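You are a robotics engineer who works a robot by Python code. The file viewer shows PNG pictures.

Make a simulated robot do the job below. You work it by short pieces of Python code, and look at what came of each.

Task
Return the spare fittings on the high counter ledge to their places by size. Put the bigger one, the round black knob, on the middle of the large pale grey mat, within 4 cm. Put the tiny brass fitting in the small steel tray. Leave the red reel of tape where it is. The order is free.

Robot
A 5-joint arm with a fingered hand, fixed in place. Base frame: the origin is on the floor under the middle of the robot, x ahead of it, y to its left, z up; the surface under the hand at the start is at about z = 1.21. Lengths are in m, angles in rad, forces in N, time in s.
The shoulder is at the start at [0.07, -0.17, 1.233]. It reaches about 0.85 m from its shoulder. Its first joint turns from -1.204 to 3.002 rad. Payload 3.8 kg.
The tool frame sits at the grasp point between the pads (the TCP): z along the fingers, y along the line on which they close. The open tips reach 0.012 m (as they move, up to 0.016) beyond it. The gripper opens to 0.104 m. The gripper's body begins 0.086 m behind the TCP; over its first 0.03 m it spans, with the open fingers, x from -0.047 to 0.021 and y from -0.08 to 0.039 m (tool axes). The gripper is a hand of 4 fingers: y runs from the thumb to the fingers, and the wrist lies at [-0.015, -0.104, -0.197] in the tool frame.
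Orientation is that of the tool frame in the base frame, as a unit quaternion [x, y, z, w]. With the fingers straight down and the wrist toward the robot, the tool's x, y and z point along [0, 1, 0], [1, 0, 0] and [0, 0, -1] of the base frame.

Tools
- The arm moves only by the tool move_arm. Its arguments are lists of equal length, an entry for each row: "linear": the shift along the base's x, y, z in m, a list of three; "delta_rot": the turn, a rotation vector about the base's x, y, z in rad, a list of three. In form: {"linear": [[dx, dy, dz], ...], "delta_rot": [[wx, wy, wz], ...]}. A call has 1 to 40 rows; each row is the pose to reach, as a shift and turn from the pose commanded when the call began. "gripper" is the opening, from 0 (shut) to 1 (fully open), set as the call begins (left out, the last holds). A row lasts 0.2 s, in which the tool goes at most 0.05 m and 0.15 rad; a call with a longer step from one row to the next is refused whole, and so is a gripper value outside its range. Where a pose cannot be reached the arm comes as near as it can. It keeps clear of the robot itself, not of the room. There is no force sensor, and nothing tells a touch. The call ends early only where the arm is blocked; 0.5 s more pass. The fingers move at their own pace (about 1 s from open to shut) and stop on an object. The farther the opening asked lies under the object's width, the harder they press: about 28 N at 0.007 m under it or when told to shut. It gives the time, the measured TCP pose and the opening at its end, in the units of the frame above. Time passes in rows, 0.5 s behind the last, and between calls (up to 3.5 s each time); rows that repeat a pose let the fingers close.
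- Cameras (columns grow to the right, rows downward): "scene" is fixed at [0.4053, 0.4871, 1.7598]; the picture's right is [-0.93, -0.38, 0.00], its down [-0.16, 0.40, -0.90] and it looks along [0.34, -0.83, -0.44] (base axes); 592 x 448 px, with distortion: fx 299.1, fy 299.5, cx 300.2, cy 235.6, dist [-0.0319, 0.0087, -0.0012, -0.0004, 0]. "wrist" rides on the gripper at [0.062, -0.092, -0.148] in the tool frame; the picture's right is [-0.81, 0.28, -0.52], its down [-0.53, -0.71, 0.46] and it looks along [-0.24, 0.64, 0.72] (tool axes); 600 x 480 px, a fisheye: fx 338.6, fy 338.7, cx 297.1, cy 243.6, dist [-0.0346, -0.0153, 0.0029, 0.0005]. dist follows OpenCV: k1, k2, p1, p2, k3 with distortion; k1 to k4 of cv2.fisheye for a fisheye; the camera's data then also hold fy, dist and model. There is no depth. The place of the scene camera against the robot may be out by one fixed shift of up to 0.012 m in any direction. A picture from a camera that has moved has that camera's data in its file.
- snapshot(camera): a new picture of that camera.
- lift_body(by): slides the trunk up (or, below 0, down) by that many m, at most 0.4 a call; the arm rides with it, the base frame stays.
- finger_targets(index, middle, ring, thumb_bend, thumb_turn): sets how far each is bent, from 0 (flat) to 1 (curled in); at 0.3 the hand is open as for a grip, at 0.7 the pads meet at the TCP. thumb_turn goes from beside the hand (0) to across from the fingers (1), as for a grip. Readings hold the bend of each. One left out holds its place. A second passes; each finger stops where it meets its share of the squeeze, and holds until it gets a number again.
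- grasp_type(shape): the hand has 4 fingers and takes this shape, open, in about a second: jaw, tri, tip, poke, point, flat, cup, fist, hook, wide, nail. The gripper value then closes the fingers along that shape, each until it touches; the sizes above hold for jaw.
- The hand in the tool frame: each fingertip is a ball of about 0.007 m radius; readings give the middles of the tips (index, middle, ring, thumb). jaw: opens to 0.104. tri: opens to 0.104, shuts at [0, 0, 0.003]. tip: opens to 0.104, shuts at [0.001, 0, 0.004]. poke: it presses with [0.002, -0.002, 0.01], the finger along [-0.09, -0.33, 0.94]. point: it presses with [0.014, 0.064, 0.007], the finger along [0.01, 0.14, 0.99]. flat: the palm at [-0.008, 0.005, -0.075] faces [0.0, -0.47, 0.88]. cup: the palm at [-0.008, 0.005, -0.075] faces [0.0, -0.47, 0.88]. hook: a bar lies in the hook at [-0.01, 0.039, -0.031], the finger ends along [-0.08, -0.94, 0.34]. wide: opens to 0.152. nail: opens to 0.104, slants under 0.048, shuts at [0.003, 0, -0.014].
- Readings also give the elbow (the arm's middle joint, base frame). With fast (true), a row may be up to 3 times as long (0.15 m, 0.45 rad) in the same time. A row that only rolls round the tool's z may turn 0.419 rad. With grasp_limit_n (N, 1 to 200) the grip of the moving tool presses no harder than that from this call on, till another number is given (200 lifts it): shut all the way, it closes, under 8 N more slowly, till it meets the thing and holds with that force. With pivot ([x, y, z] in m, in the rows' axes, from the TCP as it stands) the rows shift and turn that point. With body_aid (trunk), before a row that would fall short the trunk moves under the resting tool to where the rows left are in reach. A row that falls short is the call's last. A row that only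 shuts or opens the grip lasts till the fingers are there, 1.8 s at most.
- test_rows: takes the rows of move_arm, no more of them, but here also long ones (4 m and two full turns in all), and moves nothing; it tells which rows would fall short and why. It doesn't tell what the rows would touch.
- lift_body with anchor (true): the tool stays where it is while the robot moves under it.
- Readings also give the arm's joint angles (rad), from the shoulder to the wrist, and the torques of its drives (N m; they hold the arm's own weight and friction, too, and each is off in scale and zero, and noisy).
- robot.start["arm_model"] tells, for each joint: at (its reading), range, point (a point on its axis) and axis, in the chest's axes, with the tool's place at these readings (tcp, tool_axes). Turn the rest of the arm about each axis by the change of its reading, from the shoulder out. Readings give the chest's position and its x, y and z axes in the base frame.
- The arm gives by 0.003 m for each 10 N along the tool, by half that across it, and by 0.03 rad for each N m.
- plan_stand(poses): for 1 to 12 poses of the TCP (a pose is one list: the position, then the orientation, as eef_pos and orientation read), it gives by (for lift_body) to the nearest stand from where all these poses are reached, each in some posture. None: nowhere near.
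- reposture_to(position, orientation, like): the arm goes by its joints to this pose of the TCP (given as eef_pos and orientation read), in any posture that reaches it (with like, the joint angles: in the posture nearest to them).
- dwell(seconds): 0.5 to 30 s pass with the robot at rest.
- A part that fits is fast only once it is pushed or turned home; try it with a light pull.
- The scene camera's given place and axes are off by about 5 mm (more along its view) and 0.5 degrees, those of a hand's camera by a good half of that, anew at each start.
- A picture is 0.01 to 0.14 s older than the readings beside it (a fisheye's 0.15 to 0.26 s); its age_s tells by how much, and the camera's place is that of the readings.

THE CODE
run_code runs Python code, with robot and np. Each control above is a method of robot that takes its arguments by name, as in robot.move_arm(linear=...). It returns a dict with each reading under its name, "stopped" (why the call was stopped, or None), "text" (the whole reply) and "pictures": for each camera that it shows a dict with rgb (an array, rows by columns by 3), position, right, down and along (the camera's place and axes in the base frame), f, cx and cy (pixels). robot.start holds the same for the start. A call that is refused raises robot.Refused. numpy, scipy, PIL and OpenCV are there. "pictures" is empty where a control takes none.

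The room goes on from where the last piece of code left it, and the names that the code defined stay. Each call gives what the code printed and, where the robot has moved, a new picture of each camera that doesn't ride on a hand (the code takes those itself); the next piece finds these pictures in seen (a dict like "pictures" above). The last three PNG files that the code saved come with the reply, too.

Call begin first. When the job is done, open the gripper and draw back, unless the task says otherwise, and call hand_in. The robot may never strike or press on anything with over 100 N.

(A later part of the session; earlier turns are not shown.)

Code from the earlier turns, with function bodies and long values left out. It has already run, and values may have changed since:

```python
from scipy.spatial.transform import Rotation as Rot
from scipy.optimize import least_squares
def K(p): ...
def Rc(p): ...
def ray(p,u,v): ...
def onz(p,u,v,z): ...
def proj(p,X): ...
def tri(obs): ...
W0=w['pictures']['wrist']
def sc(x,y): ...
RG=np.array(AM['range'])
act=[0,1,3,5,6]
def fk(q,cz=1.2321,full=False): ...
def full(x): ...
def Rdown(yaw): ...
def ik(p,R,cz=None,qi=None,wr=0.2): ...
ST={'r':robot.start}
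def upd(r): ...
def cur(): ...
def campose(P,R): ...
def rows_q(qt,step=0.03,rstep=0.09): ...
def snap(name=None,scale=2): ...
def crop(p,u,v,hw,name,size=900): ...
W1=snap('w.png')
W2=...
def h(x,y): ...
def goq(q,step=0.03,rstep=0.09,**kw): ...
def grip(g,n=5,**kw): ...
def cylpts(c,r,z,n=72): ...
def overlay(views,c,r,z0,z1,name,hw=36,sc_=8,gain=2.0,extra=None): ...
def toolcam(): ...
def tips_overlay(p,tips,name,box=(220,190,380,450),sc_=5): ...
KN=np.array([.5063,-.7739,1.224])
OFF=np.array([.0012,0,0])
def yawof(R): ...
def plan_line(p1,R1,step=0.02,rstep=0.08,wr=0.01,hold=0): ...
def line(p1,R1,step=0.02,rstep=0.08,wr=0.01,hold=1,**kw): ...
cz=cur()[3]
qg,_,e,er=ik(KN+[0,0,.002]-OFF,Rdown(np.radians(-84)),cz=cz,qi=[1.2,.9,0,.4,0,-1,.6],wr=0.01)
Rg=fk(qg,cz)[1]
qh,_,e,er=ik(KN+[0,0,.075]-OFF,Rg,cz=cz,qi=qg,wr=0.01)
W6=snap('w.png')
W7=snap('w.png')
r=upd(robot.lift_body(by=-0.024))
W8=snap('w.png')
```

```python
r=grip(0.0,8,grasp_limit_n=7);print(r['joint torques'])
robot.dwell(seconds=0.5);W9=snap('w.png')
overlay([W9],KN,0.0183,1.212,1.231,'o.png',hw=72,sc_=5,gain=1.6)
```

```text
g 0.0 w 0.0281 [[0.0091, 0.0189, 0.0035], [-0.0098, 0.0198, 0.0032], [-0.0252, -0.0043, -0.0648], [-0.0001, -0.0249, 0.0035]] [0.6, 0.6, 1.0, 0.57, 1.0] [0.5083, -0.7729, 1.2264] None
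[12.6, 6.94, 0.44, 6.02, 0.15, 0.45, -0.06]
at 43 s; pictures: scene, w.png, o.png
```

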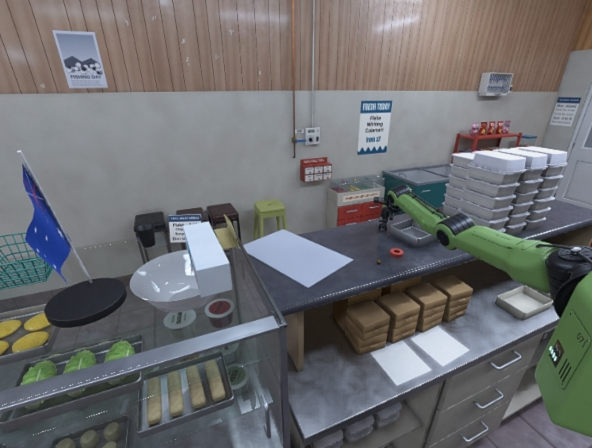

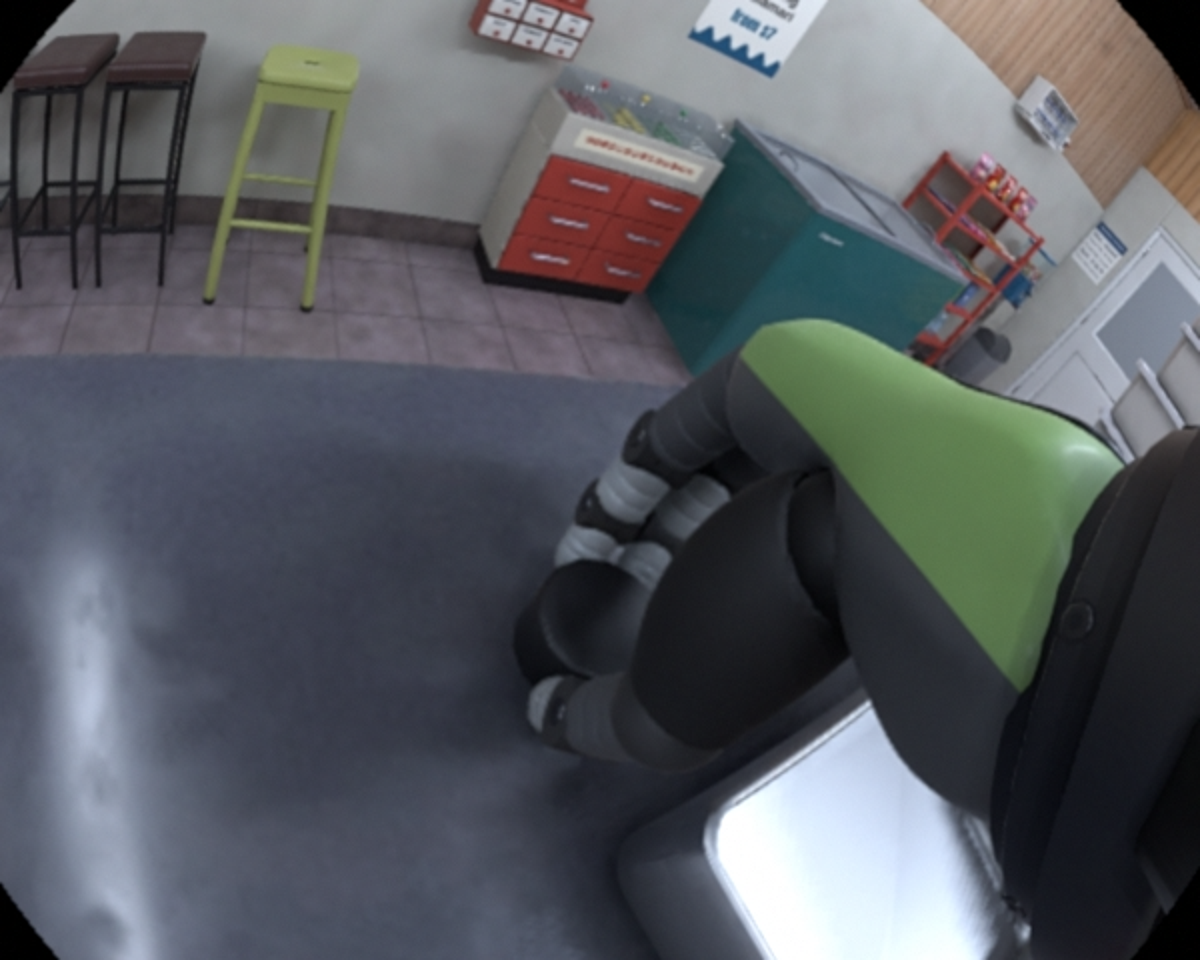

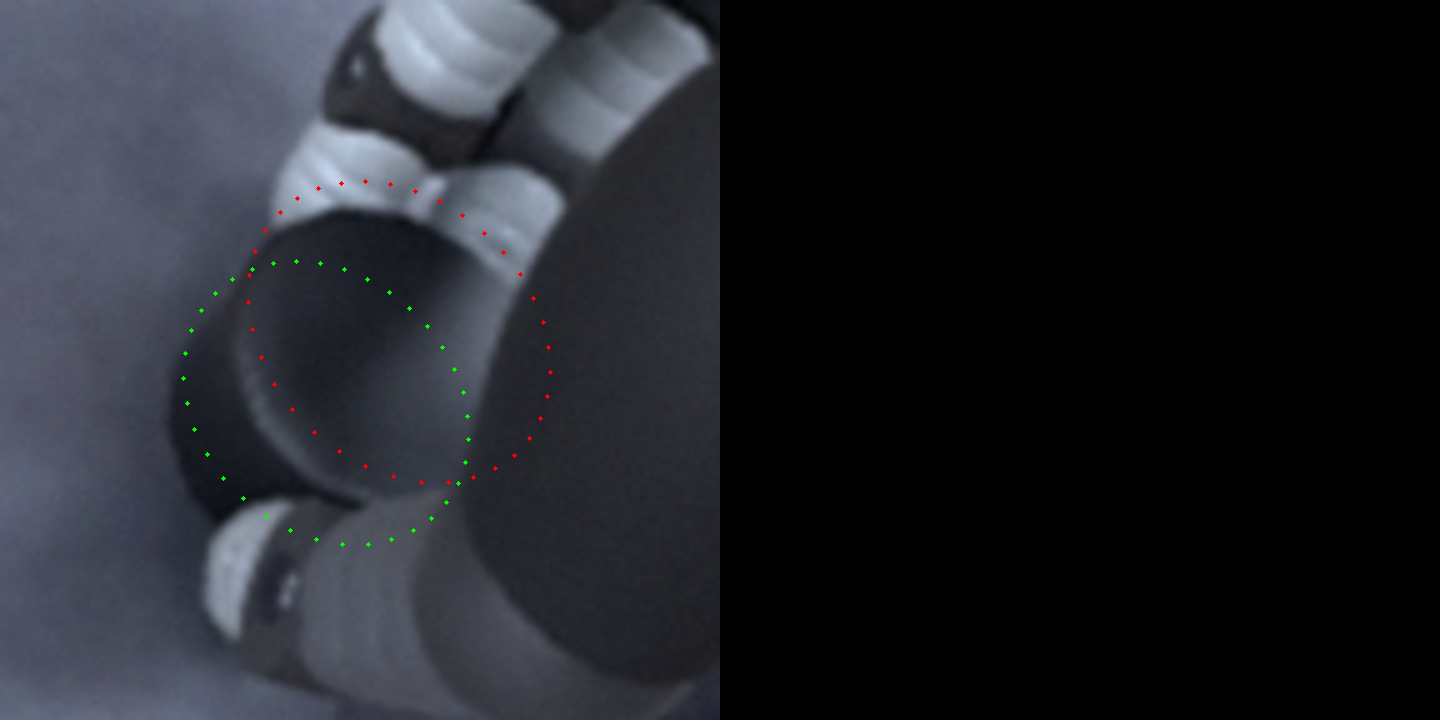

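```python
Pg,Rg_real,_,_=cur()
r=line(Pg+[0,0,0.03],Rg_real,step=0.006)
r=line(Pg+[0.005,0.002,0.085],Rg_real,step=0.012)
print(r['fingertips'])
robot.dwell(seconds=0.5);W10=snap('w.png')
```

```text
plan n 6 q [ 1.2066  0.9487  0.      0.4953  0.     -1.1468  0.6317] e 0.0 up [ 0.1309  0.0941 -0.9869] yaw -80.3
t 44.3 pos [0.5093, -0.772, 1.255] w 0.0282 q [1.194, 0.948, 0.0, 0.511, 0.0, -1.159, 0.644] cz 1.435 stop None
   up [ 0.1322  0.0932 -0.9868] yaw -80.7 tips [[0.5217, -0.7892, 1.2545], [0.5034, -0.7934, 1.2524], [0.4746, -0.7666, 1.3162], [0.5057, -0.7478, 1.2492]]
plan n 5 q [ 1.2801  0.9599  0.      0.5725  0.     -1.2202  0.5841] e 0.0 up [ 0.1708  0.1197 -0.978 ] yaw -79.1
t 46.0 pos [0.5126, -0.7724, 1.3111] w 0.0285 q [1.278, 0.962, 0.0, 0.578, 0.0, -1.227, 0.579] cz 1.435 stop None
   up [ 0.1617  0.1205 -0.9795] yaw -78.9 tips [[0.5246, -0.7893, 1.311], [0.5089, -0.7954, 1.3085], [0.4763, -0.7686, 1.3711], [0.5084, -0.7485, 1.3047]]
[[0.008, 0.0187, 0.0037], [-0.0088, 0.0214, 0.0038], [-0.0245, -0.0034, -0.0657], [-0.0001, -0.0249, 0.0035]]
at 46 s; pictures: scene, w.png
```

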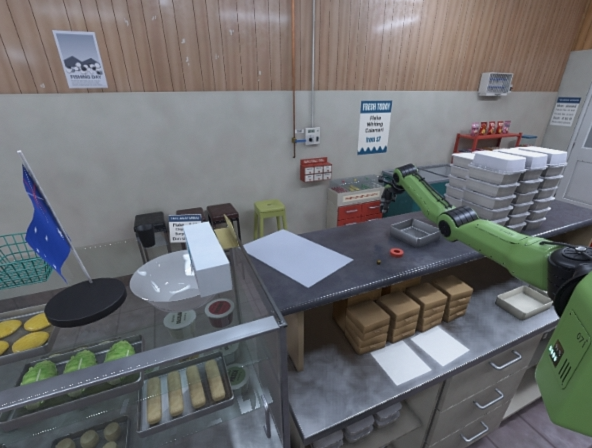

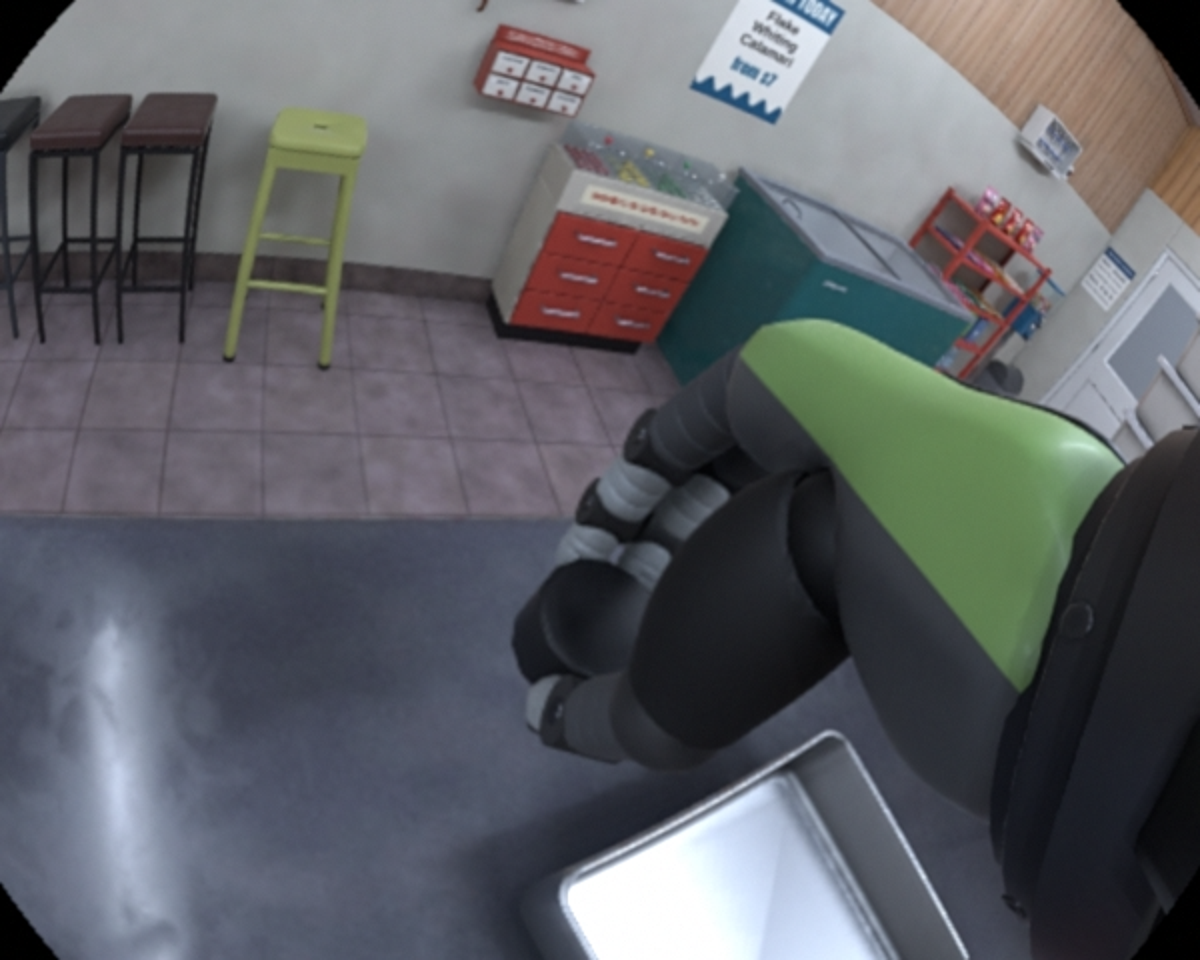

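```python
UPk=Rg_real.T@[0,0,1]
cs=np.array([onz(W1,*h(543,17),1.213),onz(W1,*h(268,457),1.213),onz(W0,128.5,275,1.213),onz(W0,307.5,172,1.213)])
MC=cs.mean(0);print(cs,MC)
def ik_up(p,up,cz=None,qi=None,wr=0.01,emin=None):
    def f(x):
        P,RR=fk(full(x),x[5] if cz is None else cz)
        return np.r_[P-p,wr*(RR.T@[0,0,1]-up),1e-5*(x[5]-1.43)]
    lo=np.r_[RG[act,0],1.2321-.685];hi=np.r_[RG[act,1],1.2321+.255]
    x0=np.clip(np.r_[np.array(qi)[act],1.43],lo+1e-3,hi-1e-3)
    r=least_squares(f,x0,bounds=(lo,hi))
    c=(r.x[5] if cz is None else cz);R=fk(full(r.x),c)[1]
    return full(r.x),c,np.linalg.norm(r.fun[:3]),R
for c_ in (None,1.40,1.42,1.435):
    q,c,e,R=ik_up(np.array([MC[0],MC[1],1.229])-OFF,UPk,cz=c_,qi=[1.4,.36,0,.27,0,-.86,.3]);print(q,c,e,R.T@[0,0,1],yawof(R))
cz=cur()[3]
q,c,e,R=ik_up(np.array([MC[0]-.003,MC[1]+.001,1.30])-OFF,UPk,cz=cz,qi=[1.4,.36,0,.27,0,-.86,.3]);print(q,c,e,R.T@[0,0,1],yawof(R))
print(rows_q(q,0.022,0.06)[2])
goq(q,0.022,0.06)
robot.dwell(seconds=0.5);W11=snap('w.png')
```

```text
[[ 0.9189 -0.6133  1.213 ]
 [ 0.5656 -0.4627  1.213 ]
 [ 0.6588 -0.2441  1.213 ]
 [ 1.0091 -0.3932  1.213 ]] [ 0.7881 -0.4283  1.213 ]
[ 1.4632  0.3692  0.      0.2053  0.     -0.8715  0.2437] 1.4088103677287207 3.70400781905245e-05 [ 0.1359  0.1482 -0.9796] -31.938673324650615
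[ 1.4777  0.37    0.      0.2064  0.     -0.8856  0.2366] 1.4 3.681639843013823e-05 [ 0.136   0.1486 -0.9795] -31.730543601380962
[ 1.4445  0.368   0.      0.2042  0.     -0.8525  0.253 ] 1.42 3.798641954312097e-05 [ 0.1362  0.1488 -0.9795] -32.20299614221194
[ 1.4187  0.3664  0.      0.2033  0.     -0.8252  0.2659] 1.435 4.0556647700688144e-05 [ 0.137   0.1513 -0.9789] -32.55556978300123
[ 1.5395  0.3731  0.      0.2102  0.     -0.9547  0.2041] 1.435 3.0517435553160558e-05 [ 0.1336  0.1408 -0.981 ] -30.675544802083127
[[ 0.5103 -0.7711  1.312 ]
 [ 0.5172 -0.7661  1.31  ]
 [ 0.5253 -0.7602  1.3077]
 [ 0.5345 -0.7533  1.3053]
 [ 0.5447 -0.7453  1.3027]
 [ 0.5558 -0.7364  1.3001]
 [ 0.5677 -0.7263  1.2975]
 [ 0.5804 -0.7152  1.2951]
 [ 0.5936 -0.7031  1.2927]
 [ 0.6072 -0.69    1.2907]
 [ 0.6211 -0.676   1.2889]
 [ 0.6351 -0.6612  1.2874]
 [ 0.6491 -0.6456  1.2863]
 [ 0.6628 -0.6294  1.2856]
 [ 0.6763 -0.6127  1.2852]
 [ 0.6892 -0.5957  1.2853]
 [ 0.7015 -0.5785  1.2857]
 [ 0.7132 -0.5614  1.2864]
 [ 0.7241 -0.5444  1.2874]
 [ 0.7341 -0.5279  1.2886]
 [ 0.7433 -0.5119  1.2899]
 [ 0.7516 -0.4966  1.2914]
 [ 0.759  -0.4822  1.293 ]
 [ 0.7656 -0.4688  1.2945]
 [ 0.7713 -0.4565  1.2961]
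 [ 0.7762 -0.4455  1.2975]
 [ 0.7804 -0.4357  1.2988]
 [ 0.7839 -0.4273  1.3   ]]
t 52.3 pos [0.7859, -0.428, 1.2997] w 0.0285 q [1.56, 0.374, 0.0, 0.173, 0.0, -0.932, 0.199] cz 1.433 stop None
at 53 s; pictures: scene, w.png
```

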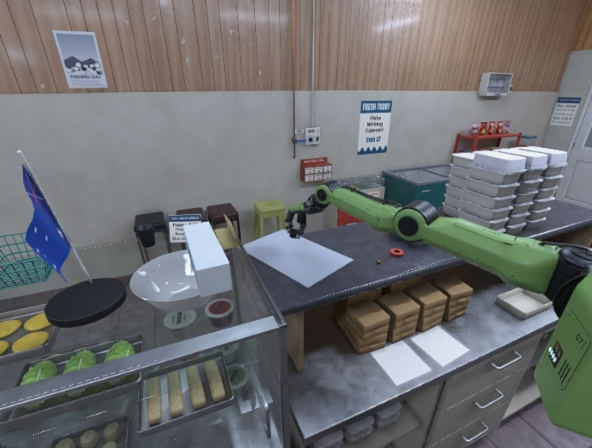

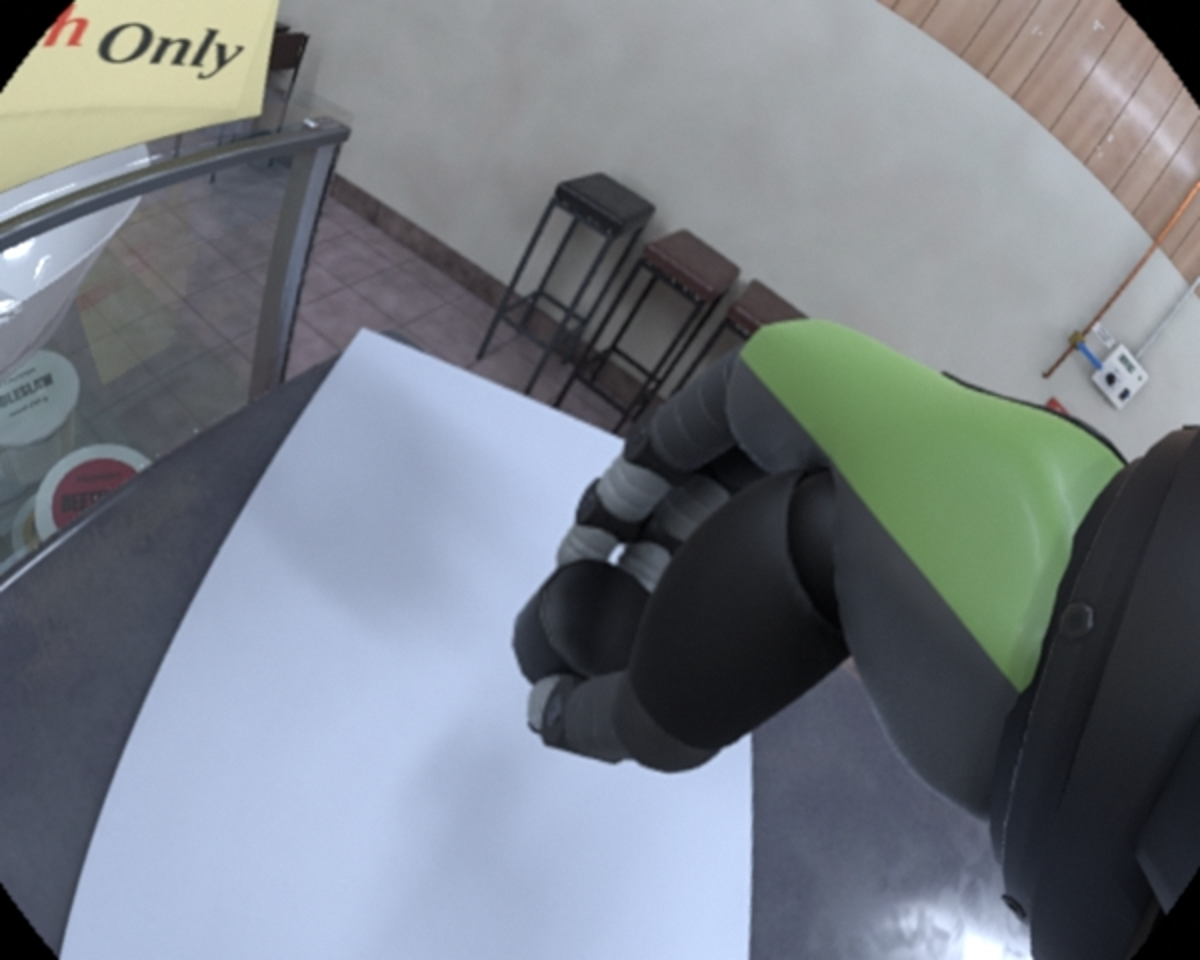

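```python
print('m4',tri([(W0,307.5,172),(W11,*h(363,327))]),onz(W11,*h(363,327),1.214))
print('m1',tri([(W1,*h(543,17)),(W2,*h(76,136))]))
for uv in [(753,740),(750,950),(62,950),(220,550),(620,438)]: print(uv,onz(W11,*h(*uv),1.214))
for i,n in enumerate(['right edge','near','left','far']):
    a,b=cs[i],cs[(i+1)%4];d=(b-a)/np.linalg.norm(b-a);nn=np.array([-d[1],d[0],0])
    print(n,np.linalg.norm(b-a),[round(float((onz(W11,*h(*uv),1.214)-a)@nn),4) for uv in [(753,740),(750,950),(62,950),(220,550),(620,438)]])
r=upd(robot.lift_body(by=-0.06));print(r['joint torques'],r['fingertips'])
robot.dwell(seconds=0.5);W12=snap('w.png')
P,R,_,_=cur();print(R.T@[0,0,1])
```

```text
m4 (array([ 1.3488, -0.4585,  0.9558]), [array([-0.0179, -0.0259]), array([-0.0256, -0.0028])]) [ 1.0069 -0.3932  1.214 ]
m1 (array([ 0.9121, -0.6111,  1.2164]), [array([-0.9554,  0.911 ]), array([ 0.7653, -1.3427])])
(753, 740) [ 0.7628 -0.5502  1.214 ]
(750, 950) [ 0.6708 -0.5104  1.214 ]
(62, 950) [ 0.7018 -0.262   1.214 ]
(220, 550) [ 0.8568 -0.3284  1.214 ]
(620, 438) [ 0.9451 -0.5383  1.214 ]
right edge 0.3840202907369489 [0.0032, 0.0026, -0.2381, -0.2378, -0.0793]
near 0.23768555190632082 [-0.2157, -0.1154, -0.0466, -0.2152, -0.3787]
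left 0.3806840450846337 [-0.241, -0.2403, 0.0004, 0.0, -0.1585]
far 0.23783090376321378 [-0.1684, -0.2686, -0.334, -0.1655, -0.0042]
t 54.1 pos [0.7846, -0.4273, 1.2414] w 0.0285 q [1.562, 0.374, 0.0, 0.176, 0.0, -0.937, 0.199] cz 1.3729 stop None
[19.42, -0.37, 1.06, 6.28, 0.14, 0.68, -0.06] [[0.008, 0.0187, 0.0037], [-0.0094, 0.0211, 0.004], [-0.0245, -0.0034, -0.0657], [0.0008, -0.0252, 0.0029]]
[ 0.1392  0.1449 -0.9796]
at 55 s; pictures: scene, w.png
```

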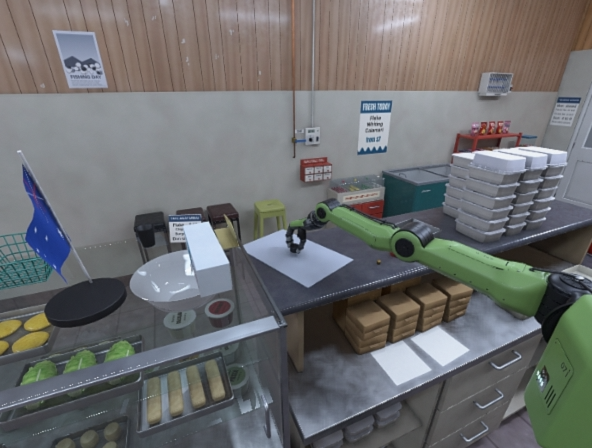

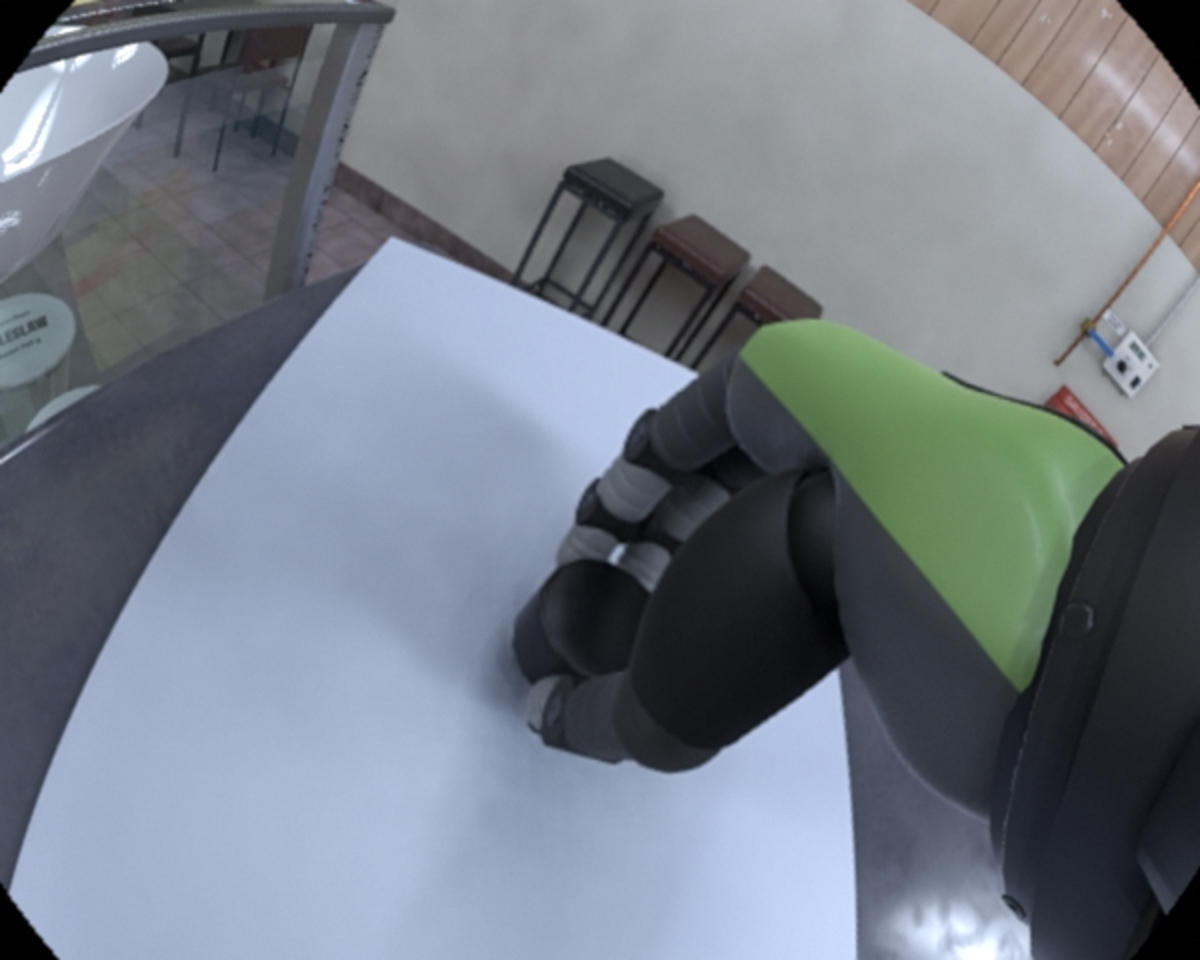

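```python
print('m4',tri([(W11,*h(363,327)),(W12,*h(392,237))]))
a,b=cs[0],cs[1];d=(b-a)/np.linalg.norm(b-a);nn=np.array([-d[1],d[0],0])
for z in (1.21,1.214,1.218,1.222):
    print(z,[round(float((onz(W11,*h(*uv),z)-a)@nn),4) for uv in [(753,740),(750,950),(62,950),(220,550)]],[round(float((onz(W12,*h(*uv),z)-a)@nn),4) for uv in [(841,680),(857,950),(10,888),(220,452)]])
r=upd(robot.lift_body(by=-0.008));print(r['joint torques'],r['fingertips'])
r=upd(robot.lift_body(by=-0.002));print(r['joint torques'],r['fingertips'])
W13=snap();crop(W13,280,320,70,'o.png',840)
```

```text
m4 (array([ 1.0028, -0.3922,  1.2171]), [array([-0.2483, -0.0591]), array([0.2639, 0.0598])])
1.21 [0.0063, 0.0057, -0.2392, -0.2389] [0.0072, 0.0066, -0.2402, -0.24]
1.214 [0.0032, 0.0026, -0.2381, -0.2378] [0.003, 0.0024, -0.2387, -0.2384]
1.218 [0.0001, -0.0005, -0.2369, -0.2366] [-0.0012, -0.0017, -0.2371, -0.2368]
1.222 [-0.003, -0.0036, -0.2357, -0.2355] [-0.0054, -0.0059, -0.2355, -0.2352]
t 55.3 pos [0.7861, -0.4274, 1.2324] w 0.0281 q [1.562, 0.374, 0.0, 0.164, 0.0, -0.927, 0.199] cz 1.3673 stop None
[20.38, 0.61, 0.83, 6.09, 0.16, 0.67, -0.09] [[0.008, 0.0187, 0.0037], [-0.0094, 0.0211, 0.004], [-0.0245, -0.0034, -0.0657], [-0.0003, -0.0244, 0.0033]]
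t 56.0 pos [0.7847, -0.4272, 1.2302] w 0.0277 q [1.56, 0.374, 0.0, 0.178, 0.0, -0.937, 0.199] cz 1.3626 stop None
[19.94, 0.54, 0.98, 6.08, 0.19, 0.59, -0.04] [[0.008, 0.0187, 0.0037], [-0.0094, 0.0211, 0.004], [-0.0245, -0.0034, -0.0657], [-0.0003, -0.0244, 0.0033]]
o.png origin 210 250 scale 6.0
at 56 s; pictures: scene, o.png
```

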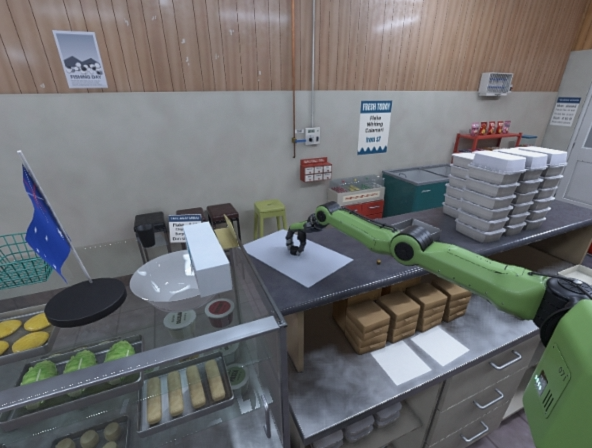

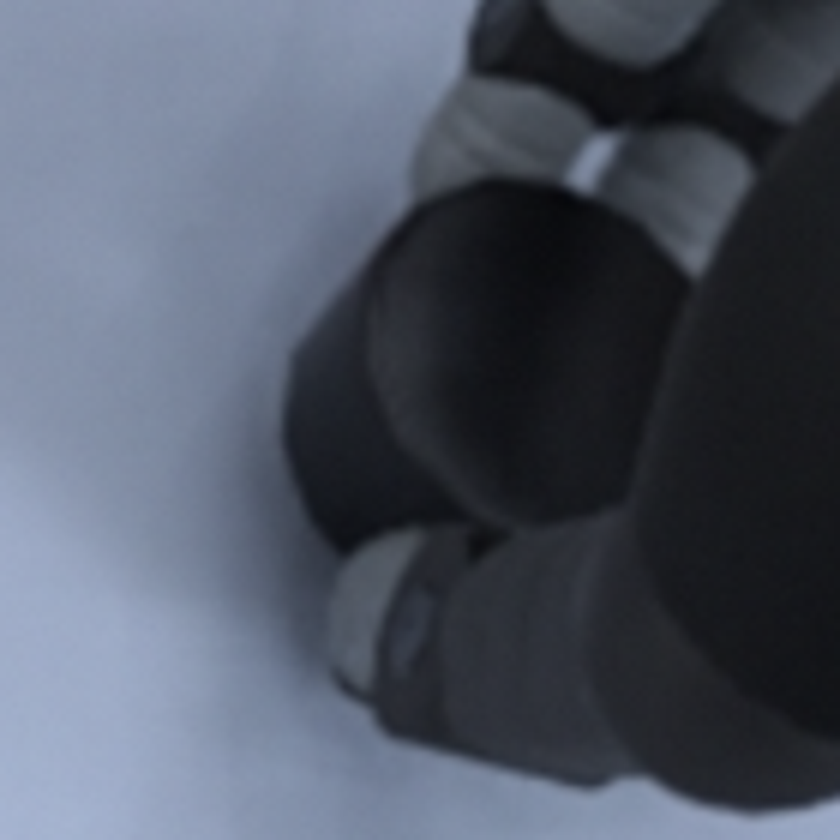

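```python
r=upd(robot.lift_body(by=-0.0015));print(r['joint torques'],r['fingertips'])
r=robot.dwell(seconds=0.5);print(r['joint torques'])
W14=snap();crop(W14,280,320,70,'o.png',840)
```

```text
t 56.5 pos [0.7854, -0.4284, 1.2278] w 0.0293 q [1.562, 0.374, 0.0, 0.169, 0.0, -0.932, 0.197] cz 1.3629 stop None
[19.87, -0.35, 0.54, 5.81, 0.17, 0.47, -0.07] [[0.008, 0.0187, 0.0037], [-0.0094, 0.0211, 0.004], [-0.0245, -0.0034, -0.0657], [-0.0003, -0.0244, 0.0033]]
[19.78, 0.7, 0.73, 5.7, 0.09, 0.52, -0.08]
o.png origin 210 250 scale 6.0
at 57 s; pictures: scene, o.png
```

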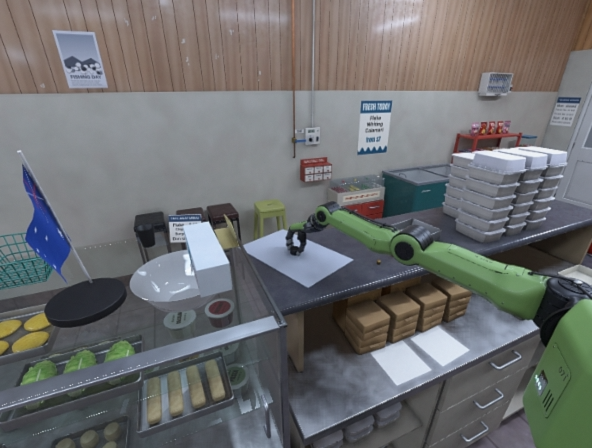

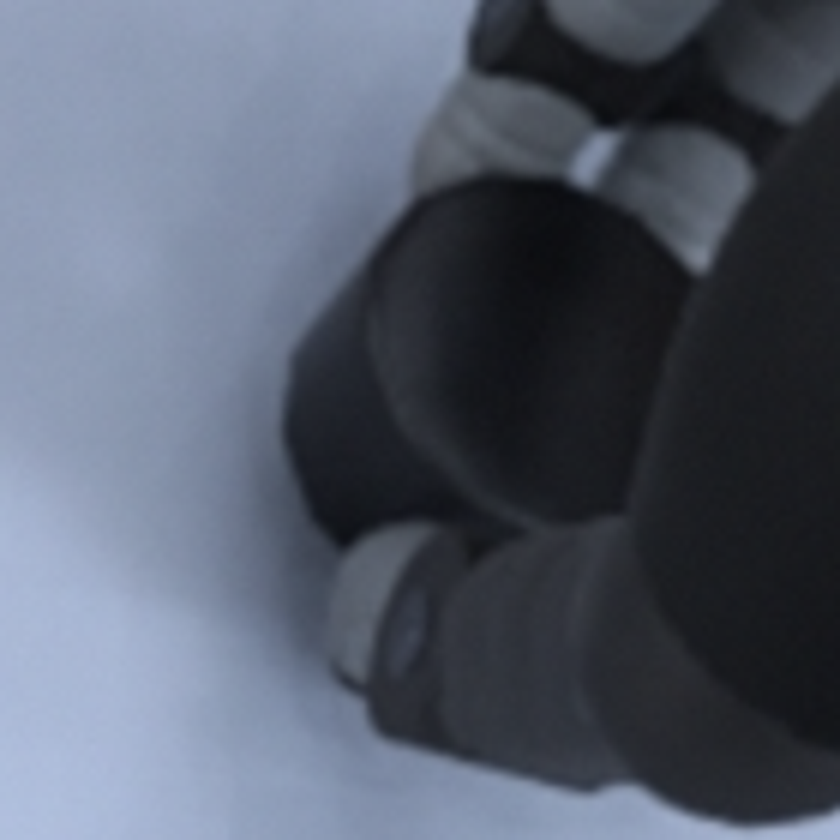

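```python
r=upd(robot.move_arm(linear=[[0,0,0.0005],[0,0,0.001],[0,0,0.0015],[0,0,0.002],[0,0,0.002]],delta_rot=[[0,0,0]]*5,gripper=0.5));print(r['fingertips'],r['joint torques'])
W15=snap();crop(W15,280,320,70,'o.png',840)
r=upd(robot.lift_body(by=0.09))
robot.dwell(seconds=0.5);W16=snap('w.png')
```

```text
t 59.3 pos [0.7847, -0.4281, 1.2319] w 0.0516 q [1.56, 0.374, 0.0, 0.176, 0.0, -0.937, 0.199] cz 1.3628 stop None
[[0.0084, 0.0315, 0.0037], [-0.0095, 0.0339, 0.0038], [-0.0246, -0.0067, -0.0559], [0.0006, -0.0349, 0.0028]] [19.71, -0.39, 0.59, 5.97, 0.18, 0.61, -0.01]
o.png origin 210 250 scale 6.0
t 61.0 pos [0.7861, -0.428, 1.3184] w 0.0511 q [1.562, 0.374, 0.0, 0.183, 0.0, -0.944, 0.197] cz 1.45 stop None
at 62 s; pictures: scene, o.png, w.png
```

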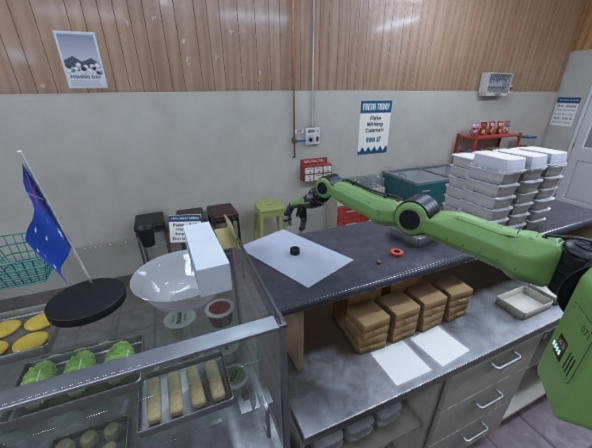

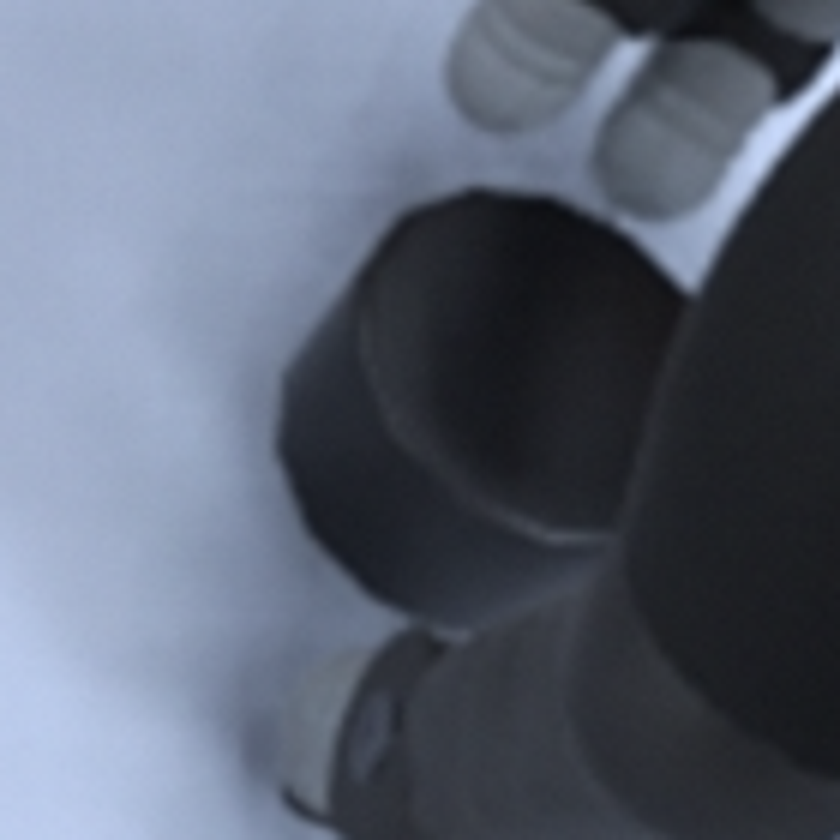

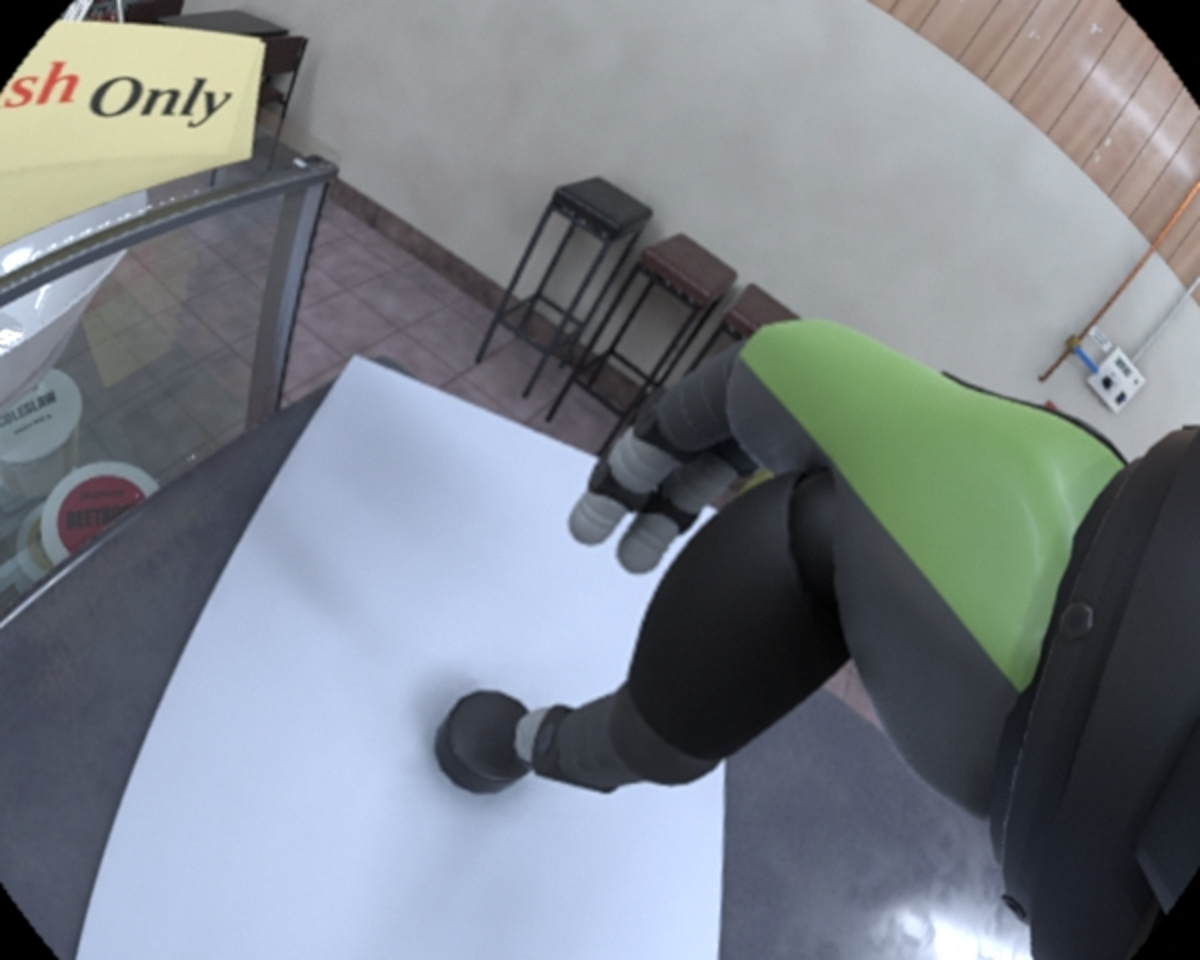

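```python
print('knob at',onz(W16,*h(492,735),1.233),MC)
for z in (1.218,1.222,1.226): print(onz(W1,136.2,312.1,z))
BR=onz(W1,136.2,312.1,1.222)
for c_ in (1.487,1.47,1.45,1.43,1.40,1.35,1.3,1.2,1.1,1.05,1.02,1.0,0.98):
  for qi in ([.5,.67,0,1.7,0,-1.9,1.1],[2.3,.56,0,.3,0,-1.9,-.6]):
    q,c,e,R=ik_up(np.array([BR[0],BR[1],1.221])-OFF,np.array([0,0,-1.]),cz=c_,qi=qi);print(c_,q,round(e,4),R.T@[0,0,1],yawof(R).round(1),fk(q,c,True)[2][2])
```

```text
knob at [ 0.7808 -0.4287  1.233 ] [ 0.7881 -0.4283  1.213 ]
[ 0.4766 -0.4675  1.218 ]
[ 0.4769 -0.4683  1.222 ]
[ 0.4772 -0.469   1.226 ]
1.487 [ 0.375   0.7227  0.      1.8981  0.     -2.0071  1.1097] 0.0 [-0.0158  0.1011 -0.9947] -74.3 [ 0.1895 -0.3939  1.261 ]
1.487 [ 1.3983  0.661   0.      0.0349  0.     -2.0071  1.145 ] 0.0008 [-0.5077 -0.6053 -0.6131] -129.3 [ 0.3378 -0.3778  1.4703]
1.47 [ 0.3779  0.7428  0.      1.9443  0.     -2.0071  1.0626] 0.0001 [-0.0218  0.14   -0.9899] -71.1 [ 0.1885 -0.399   1.2486]
1.47 [ 1.4296  0.5285  0.      0.0349  0.     -2.0071 -1.7459] 0.0008 [ 0.5034 -0.5064 -0.7001] 89.2 [ 0.3632 -0.3405  1.4582]
1.45 [ 0.3844  0.7663  0.      1.9943  0.     -2.0071  1.0141] 0.0001 [-0.0287  0.1857 -0.9822] -67.8 [ 0.1879 -0.4048  1.2345]
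1.45 [ 1.4679  0.5436  0.      0.0349  0.     -2.0071 -1.5123] 0.0008 [ 0.4656 -0.5947 -0.6553] 76.5 [ 0.3608 -0.3449  1.4498]
1.43 [ 0.3943  0.7892  0.      2.0397  0.     -2.0071  0.9714] 0.0001 [-0.0352  0.2311 -0.9723] -64.9 [ 0.1879 -0.4104  1.2207]
1.43 [ 1.5079  0.5625  0.      0.0349  0.     -2.0071 -1.2718] 0.0008 [ 0.4095 -0.6693 -0.62  ] 61.9 [ 0.3572 -0.3504  1.4417]
1.4 [ 0.4159  0.822   0.      2.0992  0.     -2.0071  0.9152] 0.0001 [-0.0442  0.2972 -0.9538] -61.2 [ 0.1892 -0.4181  1.2007]
1.4 [ 1.5709  0.6016  0.      0.0349  0.     -2.0071 -0.8372] 0.001 [ 0.2901 -0.7629 -0.5778] 32.1 [ 0.3486 -0.3615  1.4298]
1.35 [ 0.4714  0.869   0.      2.1761  0.     -2.0071  0.8308] 0.0002 [-0.0568  0.3992 -0.9151] -56.5 [ 0.1946 -0.4287  1.1683]
1.35 [ 1.6837  0.6523  0.      0.0349  0.     -2.0071 -0.4257] 0.0118 [ 0.1884 -0.7714 -0.6078] -0.2 [ 0.3335 -0.3754  1.41  ]
1.3 [ 0.5534  0.9007  0.      2.2252  0.     -2.0071  0.7442] 0.0002 [-0.0655  0.4874 -0.8707] -52.9 [ 0.2047 -0.4355  1.1363]
1.3 [ 1.8032  0.6682  0.      0.0349  0.     -2.0071 -0.4169] 0.0219 [ 0.2169 -0.6915 -0.689 ] -1.4 [ 0.3212 -0.3797  1.3904]
1.2 [ 0.7989  0.8985  0.      2.2398  0.     -2.0071  0.531 ] 0.0003 [-0.0668  0.615  -0.7857] -48.0 [ 0.2409 -0.435   1.0739]
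1.2 [ 2.0491  0.6772  0.      0.0349  0.     -2.0071 -0.4171] 0.0276 [ 0.2703 -0.495  -0.8258] -1.4 [ 0.29   -0.3821  1.3483]
1.1 [ 1.128   0.8125  0.      2.138   0.     -2.0071  0.2714] 0.0003 [-0.0492  0.6807 -0.7309] -43.8 [ 0.2924 -0.4159  1.0269]
1.1 [ 2.2801  0.6546  0.      0.0349  0.     -2.0071 -0.4345] 0.0138 [ 0.2841 -0.2788 -0.9174] 0.2 [ 0.2538 -0.376   1.2981]
1.05 [ 1.3102  0.7508  0.      2.0379  0.     -2.0071  0.1395] 0.0003 [-0.039   0.6926 -0.7203] -41.2 [ 0.3162 -0.401   1.0148]
1.05 [ 2.3834  0.6189  0.      0.0349  0.     -2.0071 -0.6456] 0.0011 [ 0.1704 -0.1417 -0.9751] 10.9 [ 0.2374 -0.3663  1.2713]
1.02 [ 1.4239  0.7112  0.      1.9586  0.     -2.0071  0.0627] 0.0003 [-0.0339  0.6926 -0.7206] -39.1 [ 0.3275 -0.391   1.0118]
1.02 [ 2.4437  0.5909  0.      0.0349  0.     -1.9784 -0.8588] 0.0 [ 0.0072 -0.0544 -0.9985] 20.7 [ 0.2272 -0.3584  1.2552]
1.0 [ 1.502   0.6843  0.      1.8959  0.     -2.0071  0.0127] 0.0003 [-0.0311  0.689  -0.7241] -37.6 [ 0.3332 -0.384   1.0116]
1.0 [ 2.4689  0.5833  0.      0.0594  0.     -1.9544 -0.7975] 0.0 [-0. -0. -1.] 16.9 [ 0.2221 -0.3563  1.2403]
0.98 [ 1.5826  0.6573  0.      1.8236  0.     -2.0071 -0.0366] 0.0004 [-0.0289  0.682  -0.7308] -35.7 [ 0.3371 -0.3768  1.013 ]
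0.98 [ 2.4132  0.5651  0.      0.2268  0.     -2.0071 -0.6987] 0.0 [-0.0016  0.0268 -0.9996] 10.4 [ 0.2375 -0.3511  1.2139]
at 62 s; pictures: none, as the robot has not moved
```

```python
r=upd(robot.lift_body(by=round(ST['r']['trunk travel left (down, up)'][1]-0.001,3)));print(r['trunk travel left (down, up)'])
cz=cur()[3]
for ux in (-0.1,0,0.1,0.2,0.3):
    q,c,e,R=ik_up(np.array([BR[0],BR[1],1.222])-OFF,np.array([ux,0,-np.sqrt(1-ux*ux)]),cz=1.486,qi=[.5,.67,0,1.7,0,-1.9,1.1]);print(ux,q,round(e,4),R.T@[0,0,1],yawof(R).round(1),fk(q,c,True)[2][2])
q,c,e,R=ik_up(np.array([.56,-.45,1.32])-OFF,np.array([0,0,-1.]),cz=cz,qi=[.7,.6,0,1.5,0,-1.9,.9]);print(q,round(e,4),R.T@[0,0,1],yawof(R).round(1),fk(q,c,True)[2][2])
print(proj(campose(*fk(q,cz)),BR))
print(rows_q(q)[2])
```

```text
t 62.6 pos [0.7859, -0.4282, 1.355] w 0.0511 q [1.562, 0.374, 0.0, 0.183, 0.0, -0.948, 0.197] cz 1.4842 stop None
[-0.939, 0.001]
-0.1 [ 0.4036  0.7125  0.      1.8747  0.     -2.0071  0.924 ] 0.0 [-0.1251  0.08   -0.9889] -66.5 [ 0.1969 -0.3913  1.2615]
0 [ 0.3752  0.7251  0.      1.9037  0.     -2.0071  1.1039] 0.0 [-0.0165  0.1057 -0.9943] -73.9 [ 0.1894 -0.3945  1.2606]
0.1 [ 0.346   0.7361  0.      1.9321  0.     -2.0071  1.2911] 0.0 [ 0.1004  0.1142 -0.9884] -81.6 [ 0.1819 -0.3973  1.2595]
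0.2 [ 0.3182  0.7445  0.      1.9577  0.     -2.0071  1.4774] 0.0 [ 0.2167  0.1034 -0.9708] -89.3 [ 0.175  -0.3994  1.2583]
0.3 [ 0.2935  0.7499  0.      1.9793  0.     -2.0071  1.6549] 0.0 [ 0.3235  0.0749 -0.9432] -96.3 [ 0.1689 -0.4008  1.2569]
[ 0.7974  0.6046  0.      1.6717  0.     -2.0071  0.6717] 0.0 [-0.0081  0.0332 -0.9994] -58.1 [ 0.2893 -0.3624  1.3104]
[[301.1846 416.8495]]
[[ 0.7836 -0.4271  1.3547]
 [ 0.7774 -0.4361  1.3516]
 [ 0.7675 -0.4471  1.3479]
 [ 0.7531 -0.4585  1.3439]
 [ 0.734  -0.4683  1.3401]
 [ 0.7104 -0.475   1.3366]
 [ 0.6834 -0.4775  1.3334]
 [ 0.6546 -0.4757  1.3305]
 [ 0.6258 -0.4705  1.3276]
 [ 0.5992 -0.4634  1.3248]
 [ 0.5763 -0.4562  1.3221]
 [ 0.5588 -0.45    1.32  ]]
at 63 s; pictures: scene
```

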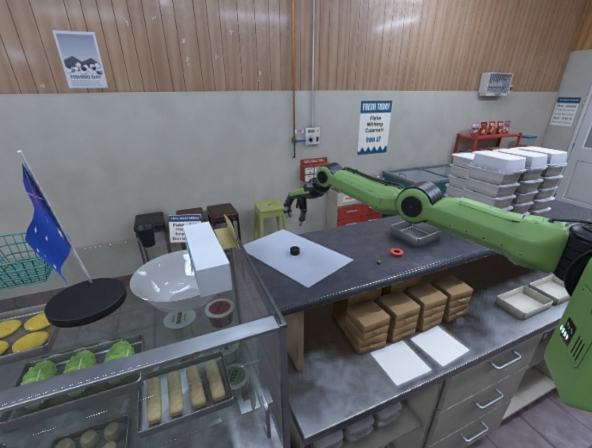

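```python
RG[5,0]=-1.997
cz=1.486
q,c,e,R=ik_up(np.array([.55,-.45,1.31])-OFF,np.array([0,0,-1.]),cz=cz,qi=[.7,.6,0,1.5,0,-1.9,.9])
goq(q,0.025,0.08)
robot.dwell(seconds=0.5);B1=snap('b1.png')
q,c,e,R=ik_up(np.array([.475,-.47,1.29])-OFF,np.array([0,0,-1.]),cz=cz,qi=q);print(q,R.T@[0,0,1],fk(q,c,True)[2][2]);print(proj(campose(*fk(q,cz)),BR))
goq(q,0.02,0.06,gripper=0.8)
robot.dwell(seconds=0.5);B2=snap('b2.png')
```

```text
t 66.0 pos [0.5501, -0.453, 1.3096] w 0.0511 q [0.73, 0.625, 0.0, 1.738, 0.0, -1.993, 0.705] cz 1.4842 stop None
[ 0.386   0.8158  0.      2.078   0.     -1.997   0.9563] [-0.0405  0.2743 -0.9608] [ 0.1837 -0.4166  1.2818]
[[230.2172 354.2852]]
t 68.5 pos [0.4742, -0.4693, 1.2868] w 0.0842 q [0.384, 0.813, 0.0, 2.079, 0.0, -1.998, 0.958] cz 1.4842 stop None
at 69 s; pictures: scene, b1.png, b2.png
```

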